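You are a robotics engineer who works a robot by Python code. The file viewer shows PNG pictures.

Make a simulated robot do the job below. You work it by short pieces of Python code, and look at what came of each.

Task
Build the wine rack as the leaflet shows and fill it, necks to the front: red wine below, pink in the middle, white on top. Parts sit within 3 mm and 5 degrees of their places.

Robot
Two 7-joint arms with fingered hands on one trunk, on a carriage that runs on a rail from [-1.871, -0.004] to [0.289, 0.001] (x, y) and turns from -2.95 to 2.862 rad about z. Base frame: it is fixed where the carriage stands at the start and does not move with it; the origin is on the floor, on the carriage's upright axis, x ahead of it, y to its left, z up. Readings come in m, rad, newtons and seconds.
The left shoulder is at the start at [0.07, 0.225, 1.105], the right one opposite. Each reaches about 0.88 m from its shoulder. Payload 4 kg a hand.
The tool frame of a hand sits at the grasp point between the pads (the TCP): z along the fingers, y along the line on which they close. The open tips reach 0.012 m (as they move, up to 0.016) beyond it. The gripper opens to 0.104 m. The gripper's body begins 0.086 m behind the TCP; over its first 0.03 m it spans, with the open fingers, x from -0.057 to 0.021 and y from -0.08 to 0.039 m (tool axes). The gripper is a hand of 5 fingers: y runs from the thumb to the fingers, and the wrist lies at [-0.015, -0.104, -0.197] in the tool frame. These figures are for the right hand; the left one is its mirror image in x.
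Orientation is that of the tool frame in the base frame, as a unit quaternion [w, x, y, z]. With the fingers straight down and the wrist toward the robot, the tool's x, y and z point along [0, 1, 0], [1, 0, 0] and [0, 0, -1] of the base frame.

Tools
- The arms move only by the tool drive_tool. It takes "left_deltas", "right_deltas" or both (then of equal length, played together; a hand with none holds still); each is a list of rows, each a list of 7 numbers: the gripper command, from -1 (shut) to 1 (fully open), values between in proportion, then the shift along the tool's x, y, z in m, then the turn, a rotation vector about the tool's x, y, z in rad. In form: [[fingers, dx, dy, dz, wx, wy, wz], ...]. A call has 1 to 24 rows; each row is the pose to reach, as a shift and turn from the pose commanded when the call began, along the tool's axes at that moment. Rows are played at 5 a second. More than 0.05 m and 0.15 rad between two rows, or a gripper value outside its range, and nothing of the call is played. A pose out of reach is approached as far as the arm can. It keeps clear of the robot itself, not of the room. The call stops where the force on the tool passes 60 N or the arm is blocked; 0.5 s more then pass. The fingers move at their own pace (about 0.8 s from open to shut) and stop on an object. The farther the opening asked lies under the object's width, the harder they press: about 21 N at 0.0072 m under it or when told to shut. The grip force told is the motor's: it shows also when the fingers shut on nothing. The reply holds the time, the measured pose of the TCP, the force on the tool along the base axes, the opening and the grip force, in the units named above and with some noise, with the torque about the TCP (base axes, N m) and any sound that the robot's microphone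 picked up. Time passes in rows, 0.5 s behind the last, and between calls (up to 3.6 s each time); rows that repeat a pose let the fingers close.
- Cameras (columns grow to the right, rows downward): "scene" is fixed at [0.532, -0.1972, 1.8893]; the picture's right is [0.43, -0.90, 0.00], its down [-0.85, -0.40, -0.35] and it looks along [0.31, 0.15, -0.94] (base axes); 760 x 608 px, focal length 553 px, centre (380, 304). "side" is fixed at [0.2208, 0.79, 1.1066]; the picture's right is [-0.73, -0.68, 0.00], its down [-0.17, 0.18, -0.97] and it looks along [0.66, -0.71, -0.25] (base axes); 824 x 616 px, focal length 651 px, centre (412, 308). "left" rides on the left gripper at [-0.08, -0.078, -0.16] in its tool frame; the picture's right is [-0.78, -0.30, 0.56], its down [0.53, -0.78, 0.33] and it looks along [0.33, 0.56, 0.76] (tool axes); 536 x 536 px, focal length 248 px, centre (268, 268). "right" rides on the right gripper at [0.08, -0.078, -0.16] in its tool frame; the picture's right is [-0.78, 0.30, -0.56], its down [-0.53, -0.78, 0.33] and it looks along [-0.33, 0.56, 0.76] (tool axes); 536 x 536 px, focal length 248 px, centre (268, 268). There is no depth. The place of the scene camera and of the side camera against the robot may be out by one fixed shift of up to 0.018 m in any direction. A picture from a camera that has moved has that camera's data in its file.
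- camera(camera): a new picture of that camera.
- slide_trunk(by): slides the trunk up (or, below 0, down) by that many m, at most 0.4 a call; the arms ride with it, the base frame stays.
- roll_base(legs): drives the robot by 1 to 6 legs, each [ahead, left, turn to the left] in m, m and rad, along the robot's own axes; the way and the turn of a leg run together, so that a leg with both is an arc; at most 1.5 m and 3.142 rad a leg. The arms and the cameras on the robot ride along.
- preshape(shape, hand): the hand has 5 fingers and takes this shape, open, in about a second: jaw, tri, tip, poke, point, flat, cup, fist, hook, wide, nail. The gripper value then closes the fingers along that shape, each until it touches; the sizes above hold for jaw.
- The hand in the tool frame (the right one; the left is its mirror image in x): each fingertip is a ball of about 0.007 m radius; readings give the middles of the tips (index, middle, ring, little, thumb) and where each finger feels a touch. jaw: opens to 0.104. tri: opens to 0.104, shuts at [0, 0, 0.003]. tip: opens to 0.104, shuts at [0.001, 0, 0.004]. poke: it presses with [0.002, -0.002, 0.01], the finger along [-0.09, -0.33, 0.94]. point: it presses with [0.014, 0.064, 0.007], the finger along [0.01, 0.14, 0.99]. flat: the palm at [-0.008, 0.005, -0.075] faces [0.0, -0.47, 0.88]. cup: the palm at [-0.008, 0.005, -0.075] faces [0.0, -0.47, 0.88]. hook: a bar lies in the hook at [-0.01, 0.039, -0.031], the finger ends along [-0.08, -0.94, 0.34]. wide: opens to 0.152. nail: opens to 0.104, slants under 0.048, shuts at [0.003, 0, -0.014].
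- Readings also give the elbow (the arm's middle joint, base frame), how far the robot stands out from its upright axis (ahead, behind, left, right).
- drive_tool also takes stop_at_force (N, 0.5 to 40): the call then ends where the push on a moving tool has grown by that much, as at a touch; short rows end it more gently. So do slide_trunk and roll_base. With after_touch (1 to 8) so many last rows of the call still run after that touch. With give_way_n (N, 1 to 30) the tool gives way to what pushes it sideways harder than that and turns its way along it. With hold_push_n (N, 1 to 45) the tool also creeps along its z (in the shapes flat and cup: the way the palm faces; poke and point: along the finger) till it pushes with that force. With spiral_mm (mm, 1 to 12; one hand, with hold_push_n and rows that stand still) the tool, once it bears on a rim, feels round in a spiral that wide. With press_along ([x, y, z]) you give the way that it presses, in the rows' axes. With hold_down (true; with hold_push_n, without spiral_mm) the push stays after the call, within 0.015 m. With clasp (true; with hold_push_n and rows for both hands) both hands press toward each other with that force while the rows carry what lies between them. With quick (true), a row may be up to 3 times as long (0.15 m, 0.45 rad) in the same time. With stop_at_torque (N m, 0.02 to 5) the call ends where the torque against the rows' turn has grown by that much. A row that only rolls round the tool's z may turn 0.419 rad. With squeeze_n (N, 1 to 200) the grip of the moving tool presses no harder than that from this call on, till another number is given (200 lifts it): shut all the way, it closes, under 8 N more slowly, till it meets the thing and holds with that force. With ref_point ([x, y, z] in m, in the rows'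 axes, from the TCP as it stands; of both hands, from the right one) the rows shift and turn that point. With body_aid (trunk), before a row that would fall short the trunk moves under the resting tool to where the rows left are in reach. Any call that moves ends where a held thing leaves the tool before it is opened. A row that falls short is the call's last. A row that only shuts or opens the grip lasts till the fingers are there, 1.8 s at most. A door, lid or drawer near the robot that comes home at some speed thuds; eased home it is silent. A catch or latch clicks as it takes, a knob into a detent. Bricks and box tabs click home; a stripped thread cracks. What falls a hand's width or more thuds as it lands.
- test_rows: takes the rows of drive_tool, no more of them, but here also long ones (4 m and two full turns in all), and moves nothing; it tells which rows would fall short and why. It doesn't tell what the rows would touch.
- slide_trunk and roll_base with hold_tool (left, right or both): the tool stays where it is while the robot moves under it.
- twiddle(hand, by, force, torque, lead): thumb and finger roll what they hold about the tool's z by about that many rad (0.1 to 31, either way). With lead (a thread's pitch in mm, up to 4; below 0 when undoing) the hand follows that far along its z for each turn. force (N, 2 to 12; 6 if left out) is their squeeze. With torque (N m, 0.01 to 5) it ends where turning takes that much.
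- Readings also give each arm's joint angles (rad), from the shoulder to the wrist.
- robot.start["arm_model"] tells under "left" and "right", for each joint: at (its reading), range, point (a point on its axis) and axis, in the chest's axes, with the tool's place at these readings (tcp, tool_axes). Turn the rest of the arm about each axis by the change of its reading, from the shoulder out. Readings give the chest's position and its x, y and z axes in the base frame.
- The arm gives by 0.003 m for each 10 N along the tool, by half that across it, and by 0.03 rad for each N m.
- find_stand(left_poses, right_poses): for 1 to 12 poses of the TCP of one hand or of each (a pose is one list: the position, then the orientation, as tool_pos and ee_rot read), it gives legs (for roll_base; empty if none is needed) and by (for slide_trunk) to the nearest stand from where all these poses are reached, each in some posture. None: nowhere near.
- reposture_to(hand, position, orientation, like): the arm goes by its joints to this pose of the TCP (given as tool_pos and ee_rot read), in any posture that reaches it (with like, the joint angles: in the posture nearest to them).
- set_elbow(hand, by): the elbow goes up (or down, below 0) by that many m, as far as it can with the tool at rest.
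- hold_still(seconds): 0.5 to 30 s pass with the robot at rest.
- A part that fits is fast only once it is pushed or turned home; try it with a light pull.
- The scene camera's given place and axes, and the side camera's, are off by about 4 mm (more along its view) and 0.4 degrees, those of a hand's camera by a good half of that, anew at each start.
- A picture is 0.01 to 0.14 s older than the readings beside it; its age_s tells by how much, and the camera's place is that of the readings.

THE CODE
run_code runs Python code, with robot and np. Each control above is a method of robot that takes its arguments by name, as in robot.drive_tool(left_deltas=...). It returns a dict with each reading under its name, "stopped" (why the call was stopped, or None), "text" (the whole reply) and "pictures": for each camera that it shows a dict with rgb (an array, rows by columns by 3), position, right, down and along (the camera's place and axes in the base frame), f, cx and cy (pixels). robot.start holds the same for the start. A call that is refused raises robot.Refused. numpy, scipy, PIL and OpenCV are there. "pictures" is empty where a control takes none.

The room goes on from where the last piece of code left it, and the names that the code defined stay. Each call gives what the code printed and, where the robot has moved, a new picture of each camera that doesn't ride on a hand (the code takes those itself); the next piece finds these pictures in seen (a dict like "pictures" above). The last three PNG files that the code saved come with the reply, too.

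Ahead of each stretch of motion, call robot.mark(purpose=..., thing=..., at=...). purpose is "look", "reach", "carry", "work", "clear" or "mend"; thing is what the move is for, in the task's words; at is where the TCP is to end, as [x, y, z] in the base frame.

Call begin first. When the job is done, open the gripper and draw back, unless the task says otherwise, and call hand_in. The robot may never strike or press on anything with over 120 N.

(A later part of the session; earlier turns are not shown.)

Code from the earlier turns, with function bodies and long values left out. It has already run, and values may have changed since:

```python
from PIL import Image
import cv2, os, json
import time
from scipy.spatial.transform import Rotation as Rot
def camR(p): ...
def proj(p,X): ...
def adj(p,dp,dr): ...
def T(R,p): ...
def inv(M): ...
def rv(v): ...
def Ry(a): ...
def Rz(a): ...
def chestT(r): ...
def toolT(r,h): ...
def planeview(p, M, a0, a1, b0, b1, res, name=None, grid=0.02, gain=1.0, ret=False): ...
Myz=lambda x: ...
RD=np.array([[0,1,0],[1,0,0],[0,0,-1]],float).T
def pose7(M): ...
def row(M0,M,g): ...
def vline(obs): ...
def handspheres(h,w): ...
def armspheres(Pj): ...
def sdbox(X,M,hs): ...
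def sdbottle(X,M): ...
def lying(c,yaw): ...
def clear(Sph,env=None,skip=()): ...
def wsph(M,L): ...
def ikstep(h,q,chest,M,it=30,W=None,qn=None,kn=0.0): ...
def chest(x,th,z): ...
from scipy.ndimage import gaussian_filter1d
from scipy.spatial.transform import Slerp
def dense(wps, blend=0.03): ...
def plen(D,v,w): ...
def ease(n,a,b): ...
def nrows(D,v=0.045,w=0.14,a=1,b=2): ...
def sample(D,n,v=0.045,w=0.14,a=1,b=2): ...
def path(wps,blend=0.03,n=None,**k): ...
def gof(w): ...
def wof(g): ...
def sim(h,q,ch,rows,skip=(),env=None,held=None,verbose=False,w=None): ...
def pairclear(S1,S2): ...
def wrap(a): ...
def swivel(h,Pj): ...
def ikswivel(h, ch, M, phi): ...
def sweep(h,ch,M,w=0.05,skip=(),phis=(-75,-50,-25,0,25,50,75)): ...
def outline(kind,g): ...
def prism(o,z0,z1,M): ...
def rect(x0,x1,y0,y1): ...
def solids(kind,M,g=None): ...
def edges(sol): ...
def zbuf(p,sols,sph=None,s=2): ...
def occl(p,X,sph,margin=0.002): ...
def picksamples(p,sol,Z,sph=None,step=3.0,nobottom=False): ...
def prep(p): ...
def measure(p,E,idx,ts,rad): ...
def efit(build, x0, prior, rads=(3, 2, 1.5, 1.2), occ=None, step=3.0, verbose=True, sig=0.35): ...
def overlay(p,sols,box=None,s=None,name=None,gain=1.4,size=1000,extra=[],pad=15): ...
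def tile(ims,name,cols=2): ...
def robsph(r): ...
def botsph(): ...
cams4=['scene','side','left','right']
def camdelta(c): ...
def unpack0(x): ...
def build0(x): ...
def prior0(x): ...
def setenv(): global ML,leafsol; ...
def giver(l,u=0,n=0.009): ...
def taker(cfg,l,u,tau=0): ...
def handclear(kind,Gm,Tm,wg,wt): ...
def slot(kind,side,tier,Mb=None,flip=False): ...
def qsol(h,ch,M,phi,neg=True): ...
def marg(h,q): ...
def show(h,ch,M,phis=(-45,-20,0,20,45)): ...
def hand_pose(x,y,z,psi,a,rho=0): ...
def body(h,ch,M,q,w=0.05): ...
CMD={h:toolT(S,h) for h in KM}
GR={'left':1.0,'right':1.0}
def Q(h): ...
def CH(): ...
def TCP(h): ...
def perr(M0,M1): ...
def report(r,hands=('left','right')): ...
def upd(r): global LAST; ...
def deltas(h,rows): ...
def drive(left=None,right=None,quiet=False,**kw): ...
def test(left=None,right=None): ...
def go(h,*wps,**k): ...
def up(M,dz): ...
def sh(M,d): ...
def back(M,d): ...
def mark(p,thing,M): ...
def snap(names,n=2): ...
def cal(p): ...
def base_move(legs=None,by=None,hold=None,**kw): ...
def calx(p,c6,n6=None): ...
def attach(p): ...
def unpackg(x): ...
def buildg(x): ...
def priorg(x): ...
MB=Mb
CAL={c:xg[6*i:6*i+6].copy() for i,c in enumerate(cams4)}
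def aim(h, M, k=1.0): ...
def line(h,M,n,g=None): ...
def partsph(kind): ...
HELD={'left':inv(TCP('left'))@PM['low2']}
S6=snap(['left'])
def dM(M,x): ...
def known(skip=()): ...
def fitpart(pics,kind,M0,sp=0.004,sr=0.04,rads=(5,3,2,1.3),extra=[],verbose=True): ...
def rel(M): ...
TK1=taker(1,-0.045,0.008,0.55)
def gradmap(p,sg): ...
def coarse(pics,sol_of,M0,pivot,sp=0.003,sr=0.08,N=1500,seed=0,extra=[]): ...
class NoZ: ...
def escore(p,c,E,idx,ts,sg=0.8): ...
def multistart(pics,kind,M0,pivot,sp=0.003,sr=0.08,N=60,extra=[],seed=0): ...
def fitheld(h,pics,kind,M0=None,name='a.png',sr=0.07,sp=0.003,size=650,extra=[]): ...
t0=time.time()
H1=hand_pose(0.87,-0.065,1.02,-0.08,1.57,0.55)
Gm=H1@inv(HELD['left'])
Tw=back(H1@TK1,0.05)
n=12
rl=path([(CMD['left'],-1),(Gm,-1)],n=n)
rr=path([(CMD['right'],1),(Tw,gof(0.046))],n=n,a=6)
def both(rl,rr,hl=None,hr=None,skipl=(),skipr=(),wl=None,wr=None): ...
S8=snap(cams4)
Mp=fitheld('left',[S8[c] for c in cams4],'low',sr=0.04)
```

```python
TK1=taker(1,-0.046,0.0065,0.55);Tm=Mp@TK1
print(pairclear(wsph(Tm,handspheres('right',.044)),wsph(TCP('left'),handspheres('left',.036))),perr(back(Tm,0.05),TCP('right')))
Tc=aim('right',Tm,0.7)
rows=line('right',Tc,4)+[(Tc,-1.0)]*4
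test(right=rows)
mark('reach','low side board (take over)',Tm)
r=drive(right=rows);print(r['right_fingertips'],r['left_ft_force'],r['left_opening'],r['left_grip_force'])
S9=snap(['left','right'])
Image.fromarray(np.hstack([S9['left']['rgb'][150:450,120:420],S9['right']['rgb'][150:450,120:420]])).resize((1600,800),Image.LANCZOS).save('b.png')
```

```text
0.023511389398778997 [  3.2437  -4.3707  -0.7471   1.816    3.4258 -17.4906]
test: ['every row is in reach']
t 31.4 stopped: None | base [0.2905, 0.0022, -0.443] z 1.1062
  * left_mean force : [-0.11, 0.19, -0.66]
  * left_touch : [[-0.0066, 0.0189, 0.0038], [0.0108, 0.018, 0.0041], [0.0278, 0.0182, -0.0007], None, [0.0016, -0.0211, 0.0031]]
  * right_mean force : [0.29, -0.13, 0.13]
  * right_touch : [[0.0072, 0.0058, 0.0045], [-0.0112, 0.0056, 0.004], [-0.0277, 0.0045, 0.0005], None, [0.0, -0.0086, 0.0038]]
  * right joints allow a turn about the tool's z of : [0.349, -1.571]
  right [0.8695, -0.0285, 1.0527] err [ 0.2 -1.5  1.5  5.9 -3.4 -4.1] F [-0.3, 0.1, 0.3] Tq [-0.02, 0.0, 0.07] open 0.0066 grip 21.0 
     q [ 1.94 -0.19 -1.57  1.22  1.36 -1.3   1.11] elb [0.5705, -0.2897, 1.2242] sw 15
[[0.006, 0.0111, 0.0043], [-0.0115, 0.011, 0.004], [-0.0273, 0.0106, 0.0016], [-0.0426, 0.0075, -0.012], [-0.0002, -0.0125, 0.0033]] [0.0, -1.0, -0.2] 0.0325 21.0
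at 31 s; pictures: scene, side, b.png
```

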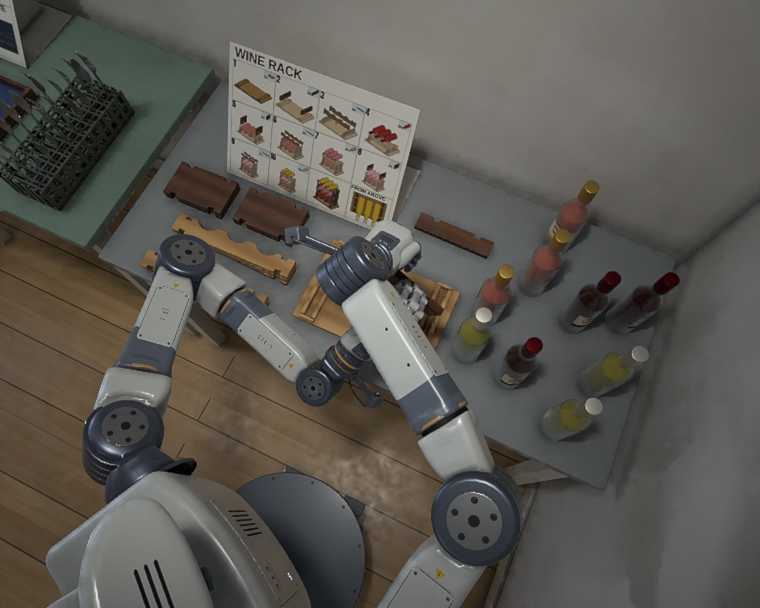

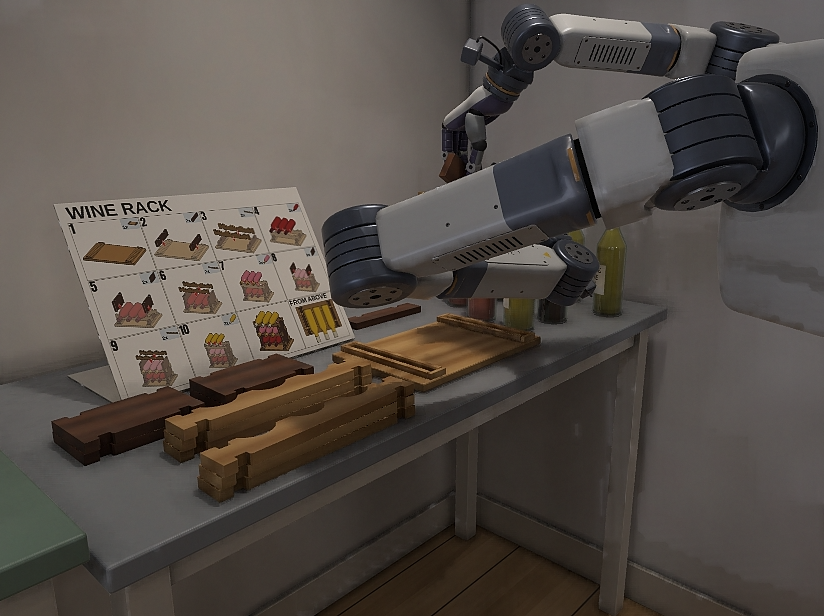

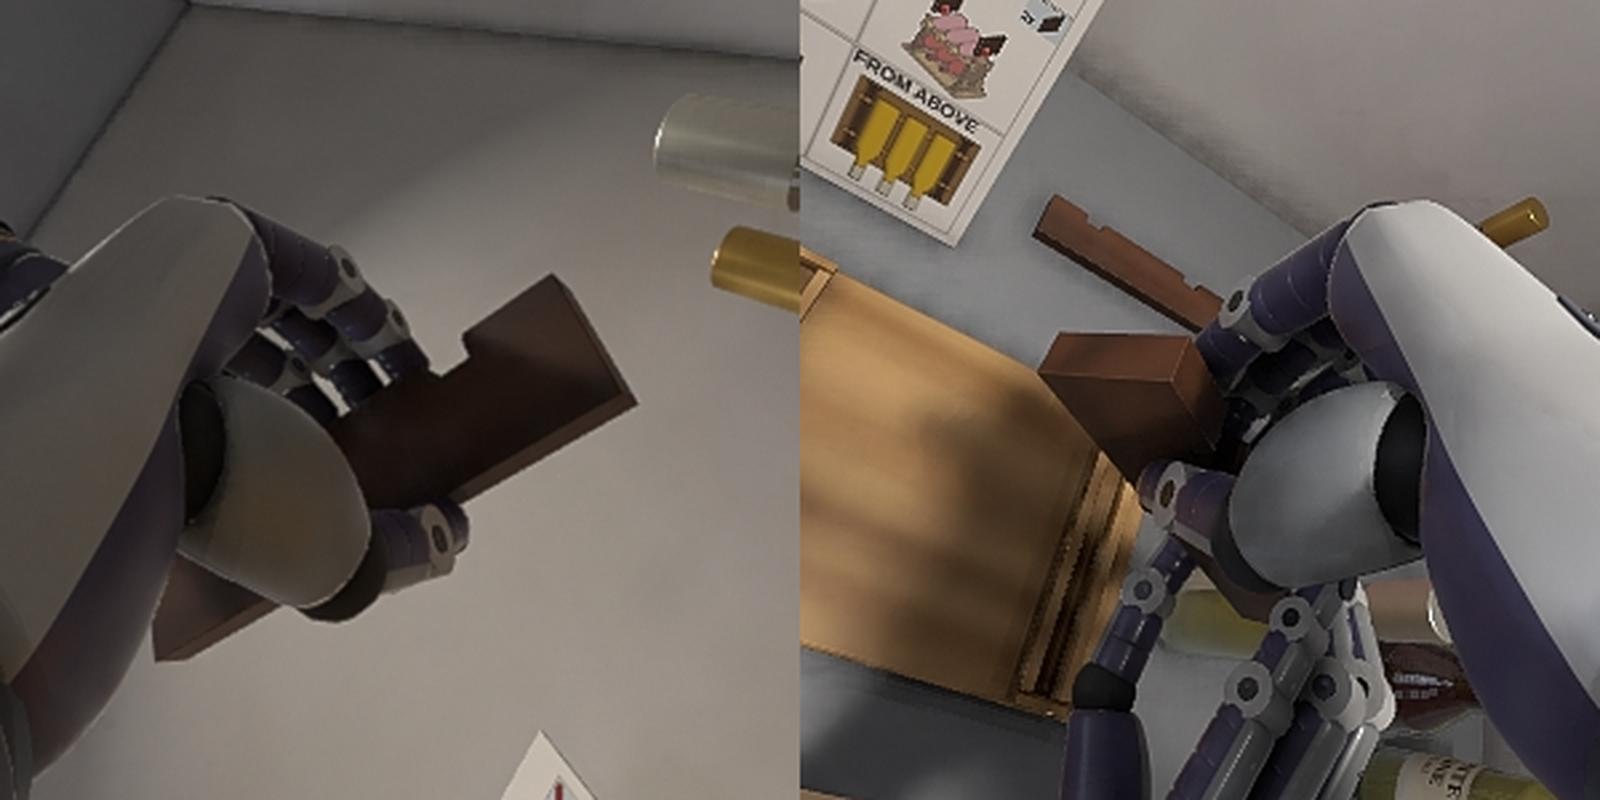

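```python
Mp=fitheld('left',[S9[c] for c in S9],'low',sr=0.02,sp=0.002);HELD['right']=inv(TCP('right'))@Mp;print(rel(inv(HELD['right'])),rel(TK1))
def hold(h,n,g=None): return [(CMD[h],GR[h] if g is None else g)]*n
goal=slot('low',-1,0);Pp=up(goal,0.028)@inv(HELD['right'])
L0=CMD['left'];g=gof(0.064)
Lwait=T(RD,[0.95,0.13,0.96])
rl=[(L0,g)]*2+path([(L0,g),(back(L0,0.045),g),(T(Ry(-0.9)@Rz(0)@RD,[0.86,0.09,0.97]),g),(Lwait,g)],blend=0.05,a=1)
R0=CMD['right']
mid=T(Slerp([0,1],Rot.from_matrix([R0[:3,:3],Pp[:3,:3]]))(0.75).as_matrix(),[0.835,-0.09,0.97])
rr=hold('right',6)+path([(R0,-1),(mid,-1),(up(Pp,0.05),-1),(Pp,-1)],blend=0.05,a=2)
print(len(rl),len(rr));o=both(rl,rr,hr='low',wr=0.014)
```

```text
multi [ -1.8  -0.8  -1.2  21.3  23.  -18.1] [0.8  0.8  0.79 0.78 0.77 0.73 0.69 0.63 0.55]
fit: [(147, 0.18), (92, 0.16)]
  moved [ -0.5   0.2   0.2   1.9 -20.1 -21.5] sd [0.6 0.5 0.6 2.2 5.4 4.5]
  change in part frame [ 1.3  0.1  1.5  1.  -2.  -1.3]
[ -47.1    5.9   -1.3  -34.3  109.5 -109.5] [ -46.     6.5    0.   -30.9  109.5 -109.5]
17 22
left n 22 err 0.0203 lim 0.02 | hand 0.090 W1 s0 r0 | arm 0.096 r1_3 s4 r3 | q [ 1.34  1.28 -1.14  1.96  1.02 -1.48  1.07] elb [0.69 0.42 1.09]
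right n 22 err 0.0000 lim 0.21 | hand 0.017 rimR s77 r21 | arm 0.081 wallR s4 r19 | q [ 1.41  0.27 -1.67  1.47  1.69 -0.62 -1.18] elb [ 0.52 -0.44  1.05]
pair [0.007, 0.007, 0.016, 0.018, 0.001, 0.003, 0.012, 0.019, 0.045, 0.07, 0.072, 0.046, 0.058, 0.05, 0.066, 0.089, 0.11, 0.129, 0.154, 0.186, 0.21, 0.217]
test: ['left hand would fall short: row 8, 9, 10, 11, 12, 13, 14, 15 (row 8: joint 4 at its end (1 is at the shoulder); short by 0.018 m and 0.087 rad; another posture of the arm reaches the last pose; with body_aid the robot looks for a place from which the rows are in reach)']
at 31 s; pictures: scene, side, a.png
```

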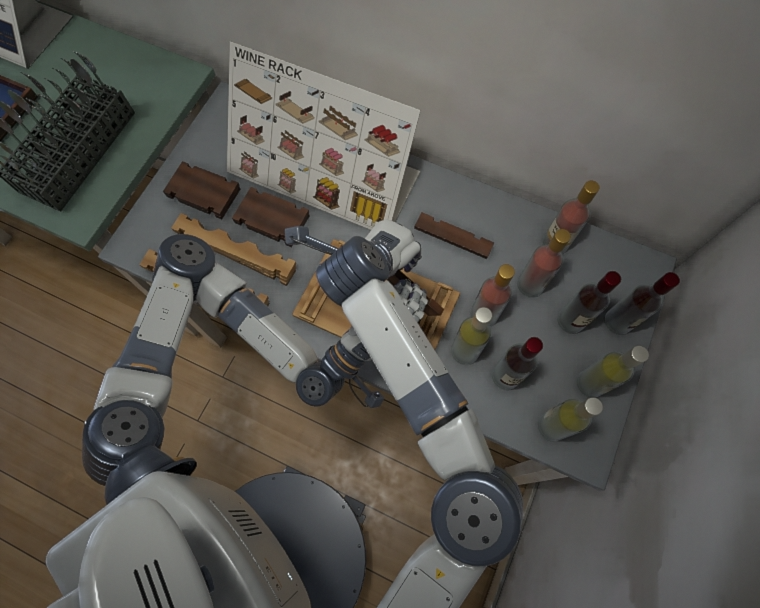

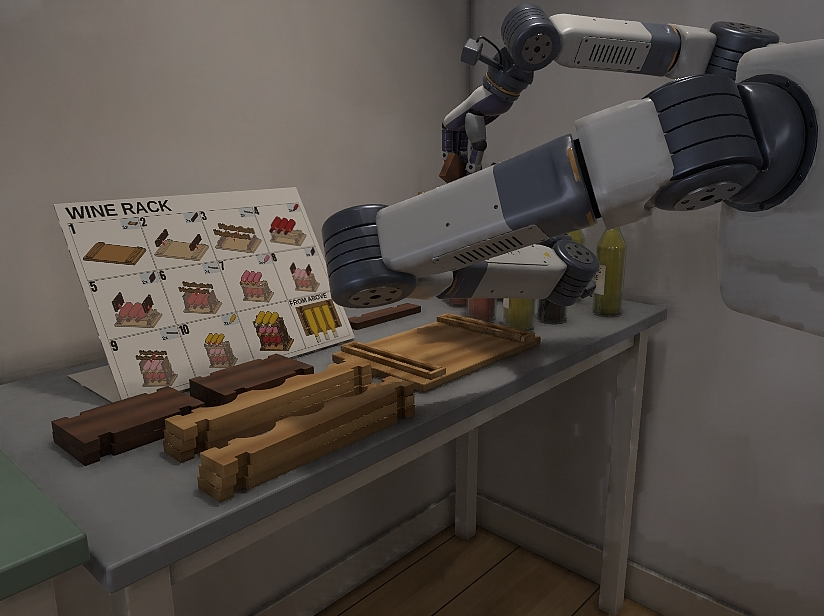

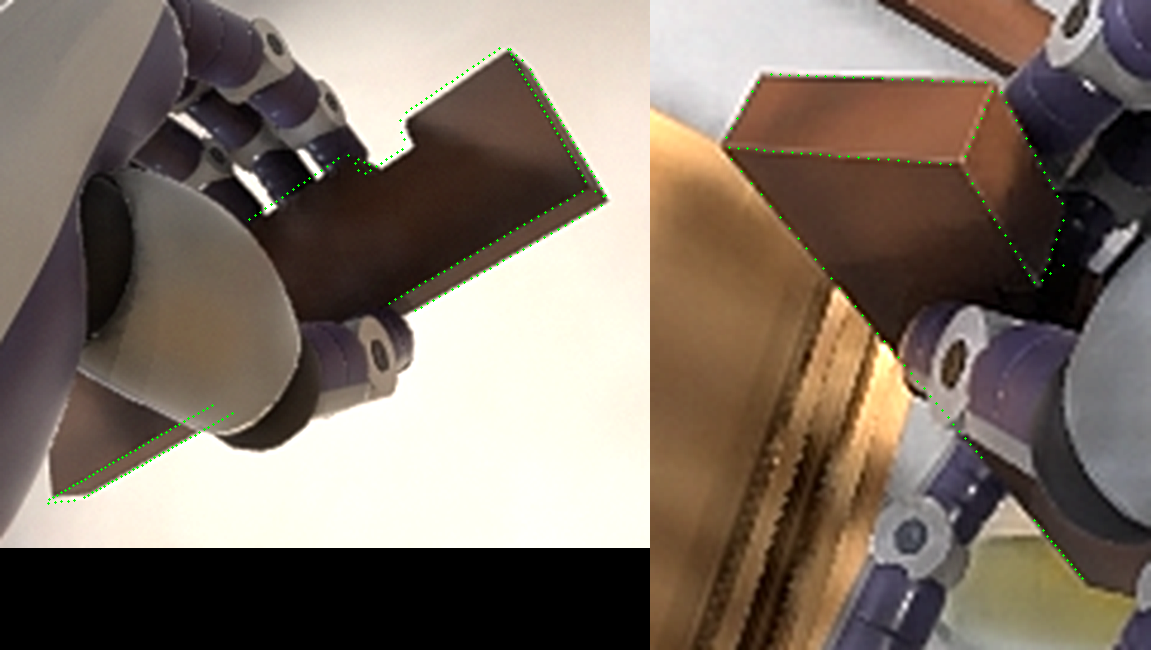

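```python
from scipy.ndimage import maximum_filter1d
def measure(p,E,idx,ts,rad):
    X=E[idx,0]+(E[idx,1]-E[idx,0])*ts[:,None];uv=proj(p,X);tg=proj(p,E[idx,1])-proj(p,E[idx,0]);tg/=np.linalg.norm(tg,axis=1)[:,None];nr=np.c_[-tg[:,1],tg[:,0]]
    ss=np.arange(-rad-2.5,rad+2.51,0.25);im=prep(p)
    G=uv[:,None,None]+ss[None,:,None,None]*nr[:,None,None]+np.array([-1,0,1.])[None,None,:,None]*tg[:,None,None]-0.5
    pr=cv2.remap(im,G[...,0].reshape(len(uv),-1).astype(np.float32),G[...,1].reshape(len(uv),-1).astype(np.float32),cv2.INTER_CUBIC).reshape(len(uv),len(ss),3,3).mean(2)
    gr=gaussian_filter1d(pr,1.6,axis=1,order=1,mode='nearest')*4;g=np.linalg.norm(gr,axis=2)/np.sqrt(pr.mean((1,2))+0.1)[:,None]
    gm=maximum_filter1d(g,17,axis=1)
    pk=(g[:,1:-1]>=g[:,:-2])&(g[:,1:-1]>=g[:,2:])&(np.abs(ss[1:-1])<=rad)[None]&(g>0.5*gm)[:,1:-1];sc=np.where(pk,g[:,1:-1]*np.exp(-0.5*(ss[1:-1]/(0.8*rad))**2),0);j=sc.argmax(1)+1;a=np.arange(len(uv))
    off=ss[j]+0.25*np.clip(0.5*(g[a,j-1]-g[a,j+1])/(g[a,j-1]-2*g[a,j]+g[a,j+1]-1e-9),-.5,.5);w=np.clip((g[a,j]-0.02)/0.1,0,1)*(sc.max(1)>0)
    return uv+off[:,None]*nr,nr,w
def pnoise(p): return np.array([0.0009]*3+[0.003]*3 if p['name'] in('left','right') else [0.001]*3+[0.0005]*3)
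def fitpart(pics,kind,M0,sp=0.004,sr=0.04,rads=(5,3,2,1.3),extra=[],verbose=True):
    ps=[attach(p) for p in pics];cs=[calx(p,CAL[p['name']]) for p in ps];n=len(ps);k=np.array([pnoise(p) for p in ps])
    def build(x): return [adj(c,x[6+6*i:9+6*i],x[9+6*i:12+6*i]) for i,c in enumerate(cs)],[(solids(kind,dM(M0,x)),False)],extra
    def prior(x): return np.r_[x[:3]/sp,x[3:6]/sr,(x[6:].reshape(-1,6)/k).ravel()]
    x,s=efit(build,np.zeros(6+6*n),prior,rads=rads,verbose=verbose)
    if verbose: print('  moved',np.round(x[:6]*1000,1),'sd',np.round(s[:6]*1000,1))
    return dM(M0,x),build(x)[0]
def fitheld(h,pics,kind,M0=None,name='a.png',sr=0.07,sp=0.003,size=600,extra=[]):
    M0=TCP(h)@HELD[h] if M0 is None else M0
    M1=multistart(pics,kind,M0,TCP(h)[:3,3],sp,sr,extra=extra);Mp,cs=fitpart(pics,kind,M1,rads=(3,3,2,1.5,1.2),extra=extra)
    print('  change in part frame',rel(inv(M0)@Mp));HELD[h]=inv(TCP(h))@Mp
    if name: tile([overlay(c,solids(kind,Mp),gain=1.8,size=size,extra=extra) for c in cs],name)
    return Mp
Mp=fitheld('left',[S9[c] for c in S9],'low',sr=0.02,sp=0.002);HELD['right']=inv(TCP('right'))@Mp;print(rel(inv(HELD['right'])))
Pp=up(goal,0.028)@inv(HELD['right'])
Lwait=T(RD,[0.95,0.11,0.87])
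rl=[(L0,g)]*2+path([(L0,g),(back(L0,0.04),g),(T(Ry(-1.15)@Rz(-0.2)@RD,[0.875,-0.02,0.895]),g),(T(Ry(-0.6)@RD,[0.94,0.07,0.86]),g),(Lwait,g)],blend=0.04,a=1)
R1_=sh(R0,[0.015,0,0.02])
rr=hold('right',3)+path([(R0,-1),(R1_,-1)],n=3)+hold('right',0)+path([(R1_,-1),(mid,-1),(up(Pp,0.05),-1),(Pp,-1)],blend=0.05,a=3)
rr=hold('right',6)+path([(R0,-1),(mid,-1),(up(Pp,0.05),-1),(Pp,-1)],blend=0.05,a=3)
print(len(rl),len(rr));o=both(rl,rr,hr='low',wr=0.014)
```

```text
multi [ 0.4 -0.4 -0.6 -3.5 22.1 14.2] [0.81 0.81 0.81 0.81 0.81 0.79 0.76 0.7  0.58]
fit: [(135, 0.2), (91, 0.15)]
  moved [  1.7  -0.    1.5   4.  -17.4  -6. ] sd [0.8 0.7 0.8 2.9 5.7 5. ]
  change in part frame [-0.4  0.6 -2.  -0.5  0.3  0. ]
[ -46.7    5.3    0.6  -33.8  109.8 -109. ]
17 22
left n 22 err 0.0000 lim 0.24 | hand 0.053 rimL s40 r11 | arm 0.077 r1_3 s4 r6 | q [ 1.09  1.23 -1.12  1.95  0.83 -1.36  1.18] elb [0.69 0.41 1.05]
right n 22 err 0.0000 lim 0.21 | hand 0.017 rimR s69 r21 | arm 0.080 wallR s4 r19 | q [ 1.41  0.27 -1.67  1.47  1.7  -0.61 -1.19] elb [ 0.52 -0.44  1.05]
pair [0.009, 0.009, 0.017, 0.007, -0.003, 0.014, 0.032, 0.055, 0.062, 0.066, 0.081, 0.041, 0.011, 0.019, 0.025, 0.038, 0.052, 0.071, 0.09, 0.114, 0.132, 0.142]
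test: ['every row is in reach']
at 31 s; pictures: scene, side, a.png
```

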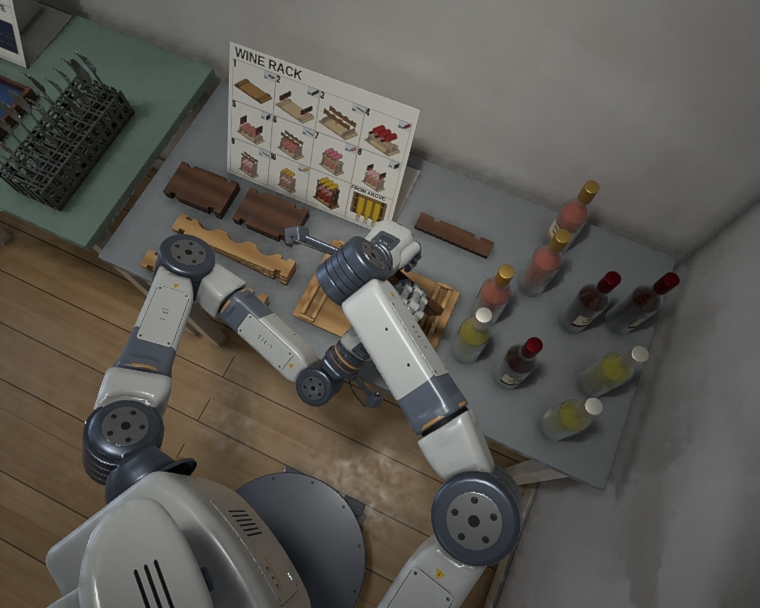

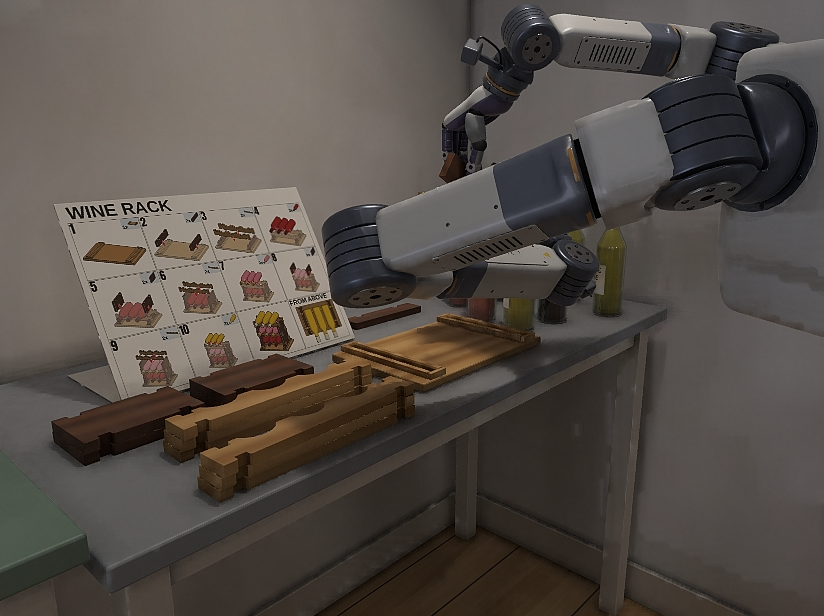

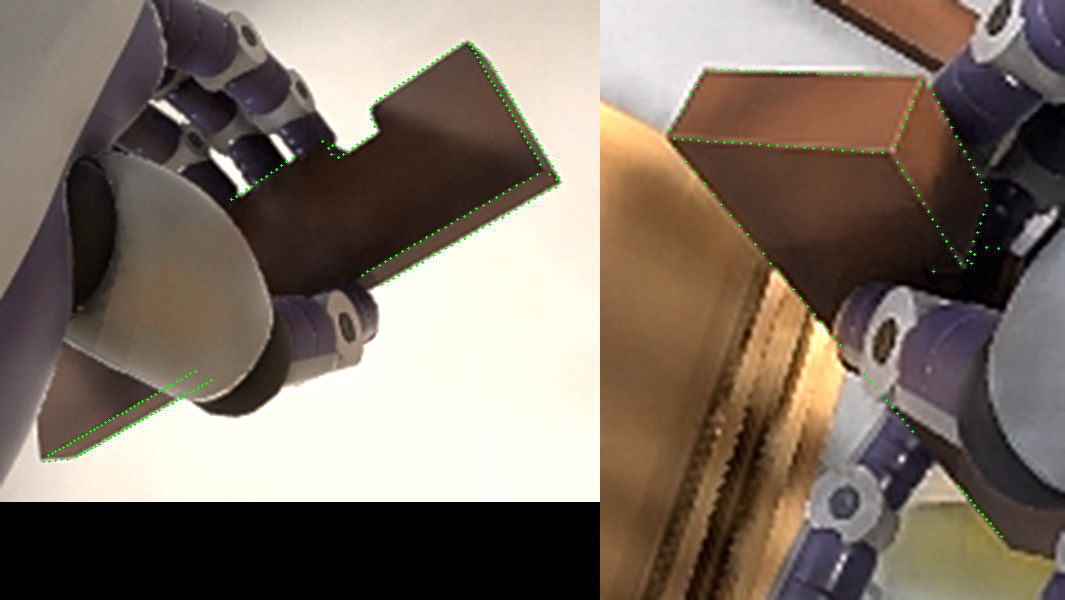

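```python
Lb=back(L0,0.045)
rl=[(L0,g)]*2+path([(L0,g),(Lb,g),(T(Ry(0.15)@L0[:3,:3],[0.822,-0.075,0.95]),g),(T(Ry(-1.1)@Rz(-0.15)@RD,[0.885,0.0,0.88]),g),(T(Ry(-0.6)@RD,[0.94,0.08,0.86]),g),(sh(Lwait,[0,0.02,0]),g)],blend=0.03,a=1)
rr=hold('right',8)+path([(R0,-1),(mid,-1),(up(Pp,0.05),-1),(Pp,-1)],blend=0.05,a=3)
print(len(rl),len(rr));o=both(rl,rr,hr='low',wr=0.014)
print([round(clear(a[1],skip=('base','rimR','table'))[0],3) for a in o[1]])
```

```text
18 24
left n 24 err 0.0000 lim 0.22 | hand 0.049 rimL s40 r12 | arm 0.081 r1_3 s4 r6 | q [ 1.1   1.29 -1.15  1.96  0.86 -1.31  1.16] elb [0.68 0.42 1.06]
right n 24 err 0.0000 lim 0.21 | hand 0.017 rimR s69 r23 | arm 0.080 wallR s4 r21 | q [ 1.41  0.27 -1.67  1.47  1.7  -0.61 -1.19] elb [ 0.52 -0.44  1.05]
pair [0.009, 0.009, 0.016, 0.021, 0.01, 0.02, 0.029, 0.05, 0.073, 0.077, 0.081, 0.092, 0.053, 0.022, 0.023, 0.038, 0.052, 0.062, 0.071, 0.089, 0.108, 0.131, 0.148, 0.157]
test: ['every row is in reach']
[0.058, 0.058, 0.058, 0.058, 0.058, 0.058, 0.058, 0.058, 0.054, 0.048, 0.041, 0.036, 0.036, 0.041, 0.049, 0.052, 0.052, 0.053, 0.054, 0.054, 0.057, 0.046, 0.044, 0.038]
at 31 s; pictures: scene, side
```

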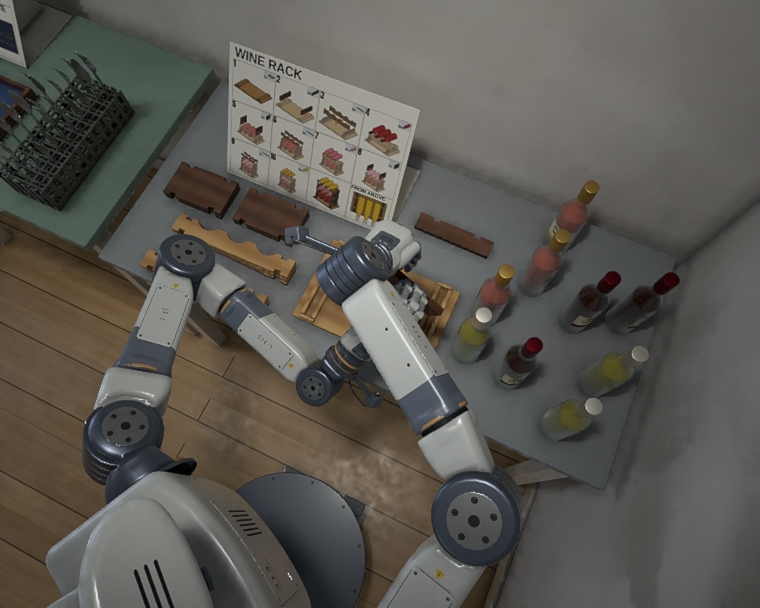

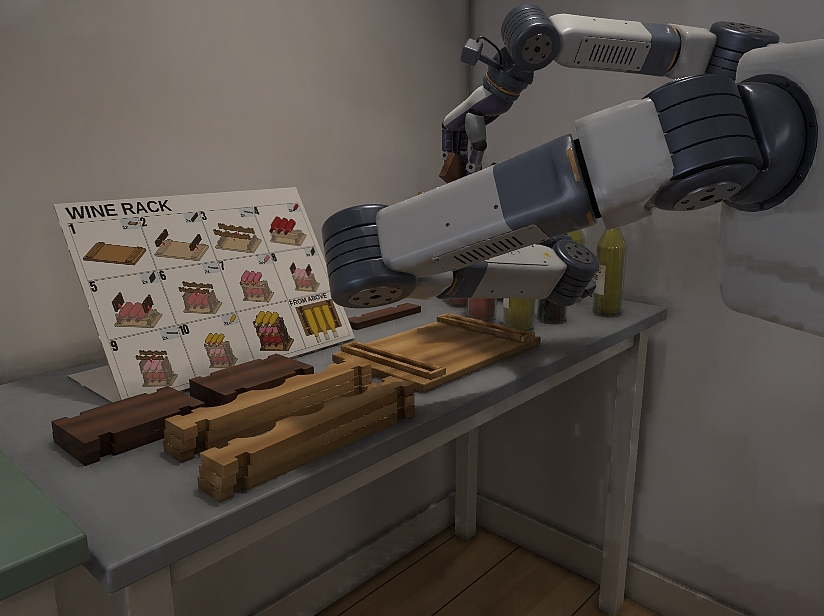

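```python
mark('carry','low side board',goal@inv(HELD['right']))
r=drive(left=[(L0,g)]);print(r['right_opening'],r.get('right_touch'))
if r['left_opening']>0.055 and r['right_opening']>0.004:
    r=drive(left=rl[2:],right=rr[2:])
    S10=snap(cams4)
    Image.fromarray(np.hstack([S10['left']['rgb'],S10['right']['rgb']])).resize((1608,804),Image.LANCZOS).save('b.png')
```

```text
t 32.8 stopped: None | base [0.2905, 0.0022, -0.443] z 1.1062
  * left_mean force : [0.07, -0.11, -0.09]
  * right_mean force : [0.33, -0.09, 0.03]
  * right_touch : [[0.006, 0.0069, 0.0043], [-0.0109, 0.0061, 0.0035], [-0.0266, 0.0043, -0.0002], None, [0.0, -0.0075, 0.0031]]
  * left joints allow a turn about the tool's z of : [3.142, -2.967]
  left [0.8575, -0.0888, 1.0099] err [-1.5 -0.   2.5 -5.3  0.3  5. ] F [0.7, 0.5, 0.2] Tq [0.0, 0.03, 0.01] open 0.0656 grip 0.0 
     q [ 1.04  0.85 -1.61  2.22 -1.1  -1.48  1.08] elb [0.7387, 0.3036, 0.9829] sw -6
0.0067 [[0.006, 0.0069, 0.0043], [-0.0109, 0.0061, 0.0035], [-0.0266, 0.0043, -0.0002], None, [0.0, -0.0075, 0.0031]]
t 37.6 stopped: None | base [0.2905, 0.0022, -0.443] z 1.105
  * right_touch : [[0.0067, 0.0072, 0.0045], [-0.0109, 0.0044, 0.0045], [-0.0268, 0.0044, 0.0008], None, [-0.0012, -0.0081, 0.0031]]
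  * left joints allow a turn about the tool's z of : [3.665, -2.094]
  * right joints allow a turn about the tool's z of : [0.175, -2.618]
  left [0.9473, 0.13, 0.8706] err [-2.7  0.   0.6  0.  -2.8  2.8] F [0.4, -0.4, -0.1] Tq [0.0, 0.0, -0.02] open 0.0656 grip 0.1 
     q [ 1.11  1.3  -1.15  1.98  0.86 -1.32  1.17] elb [0.6783, 0.4207, 1.0613] sw -5
  right [0.8498, -0.1245, 0.8227] err [ 0.8 -0.5 -1.5  2.5 -2.  -1.9] F [0.8, 0.2, -0.5] Tq [0.02, 0.05, 0.03] open 0.0059 grip 20.8 
     q [ 1.41  0.27 -1.67  1.48  1.7  -0.61 -1.17] elb [0.5195, -0.4421, 1.0487] sw 0
at 38 s; pictures: scene, side, b.png
```

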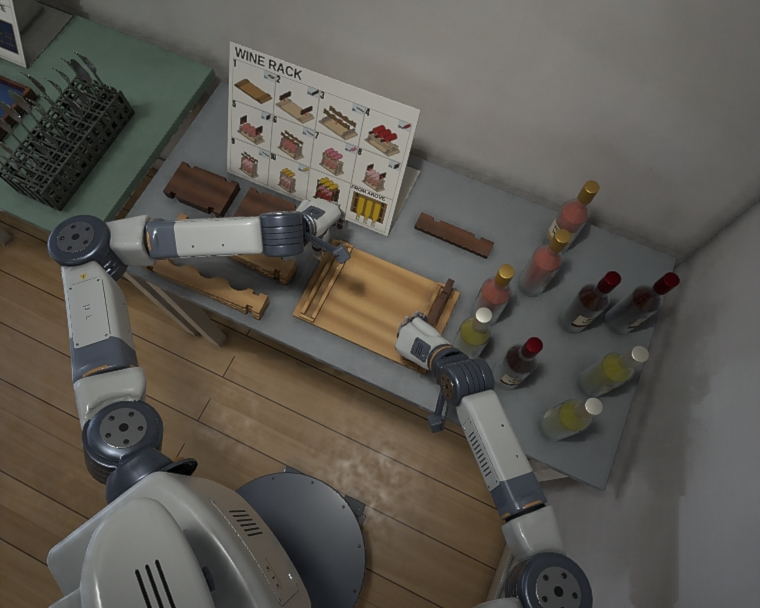

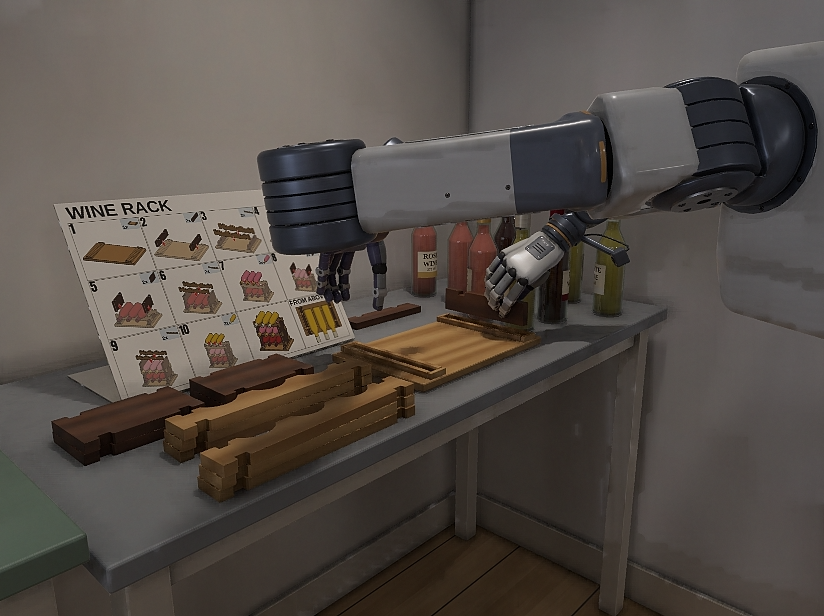

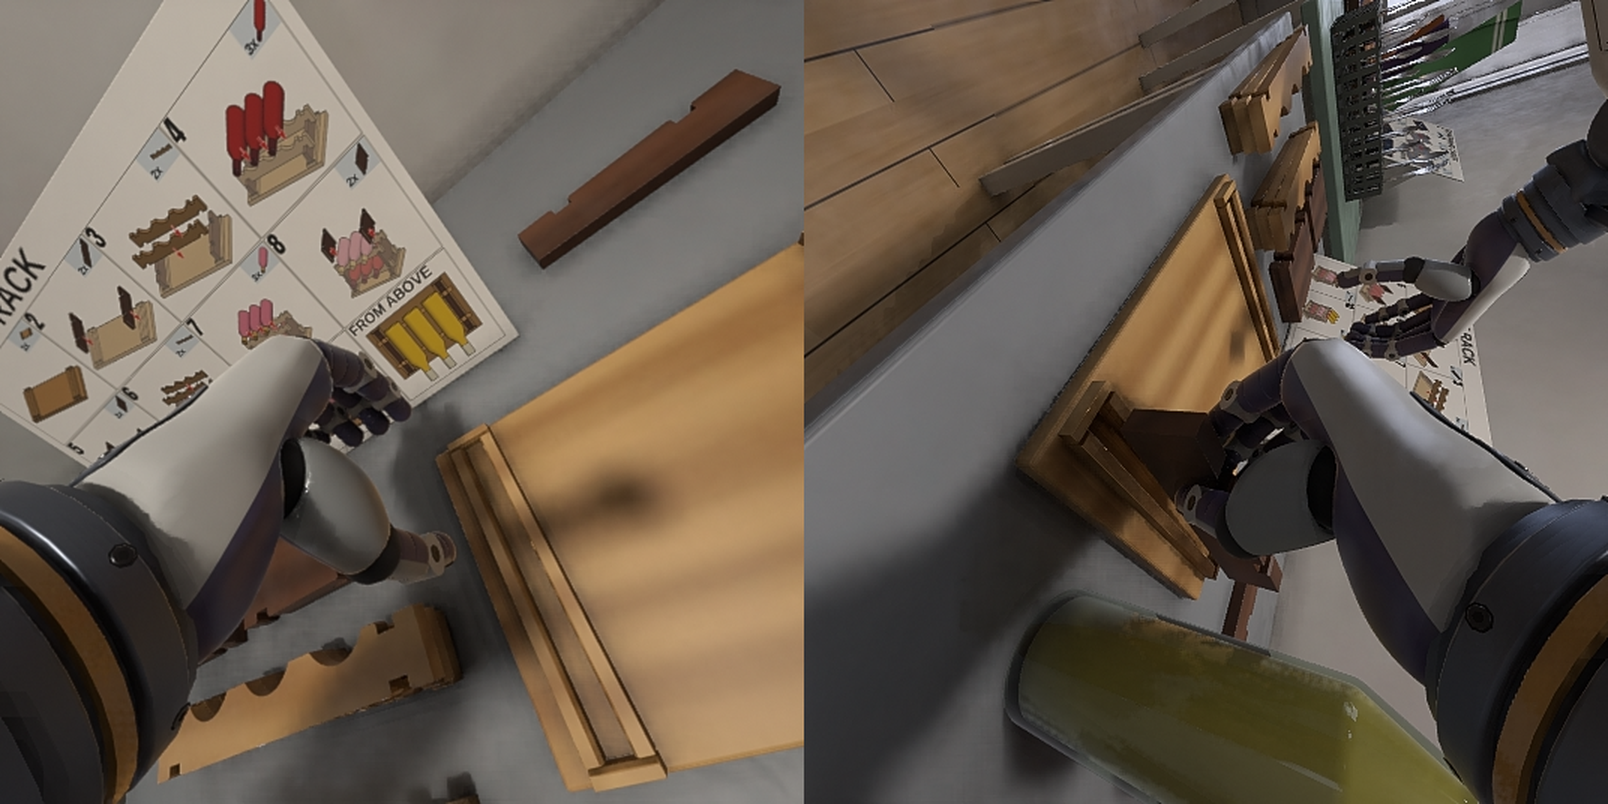

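```python
def zoom(p,box,s,gain=1.5,gamma=1.0):
    im=np.array(Image.fromarray(p['rgb']).crop(box).resize((int((box[2]-box[0])*s),int((box[3]-box[1])*s)),Image.LANCZOS))/255.
    return (np.clip(im*gain,0,1)**gamma*255).astype(np.uint8)
tile([zoom(S10['left'],(370,450,460,536),8,1.2),zoom(S10['left'],(280,270,370,356),8,1.2),zoom(S10['right'],(135,235,335,410),7,1.6,0.7)],'a.png')
cl=calx(S10['left'],CAL['left']);overlay(attach(S10['left']) and cl,solids('base',MB),(280,270,460,536),5,'b.png',gain=1.2);
```

```text
at 38 s; pictures: a.png, b.png
```

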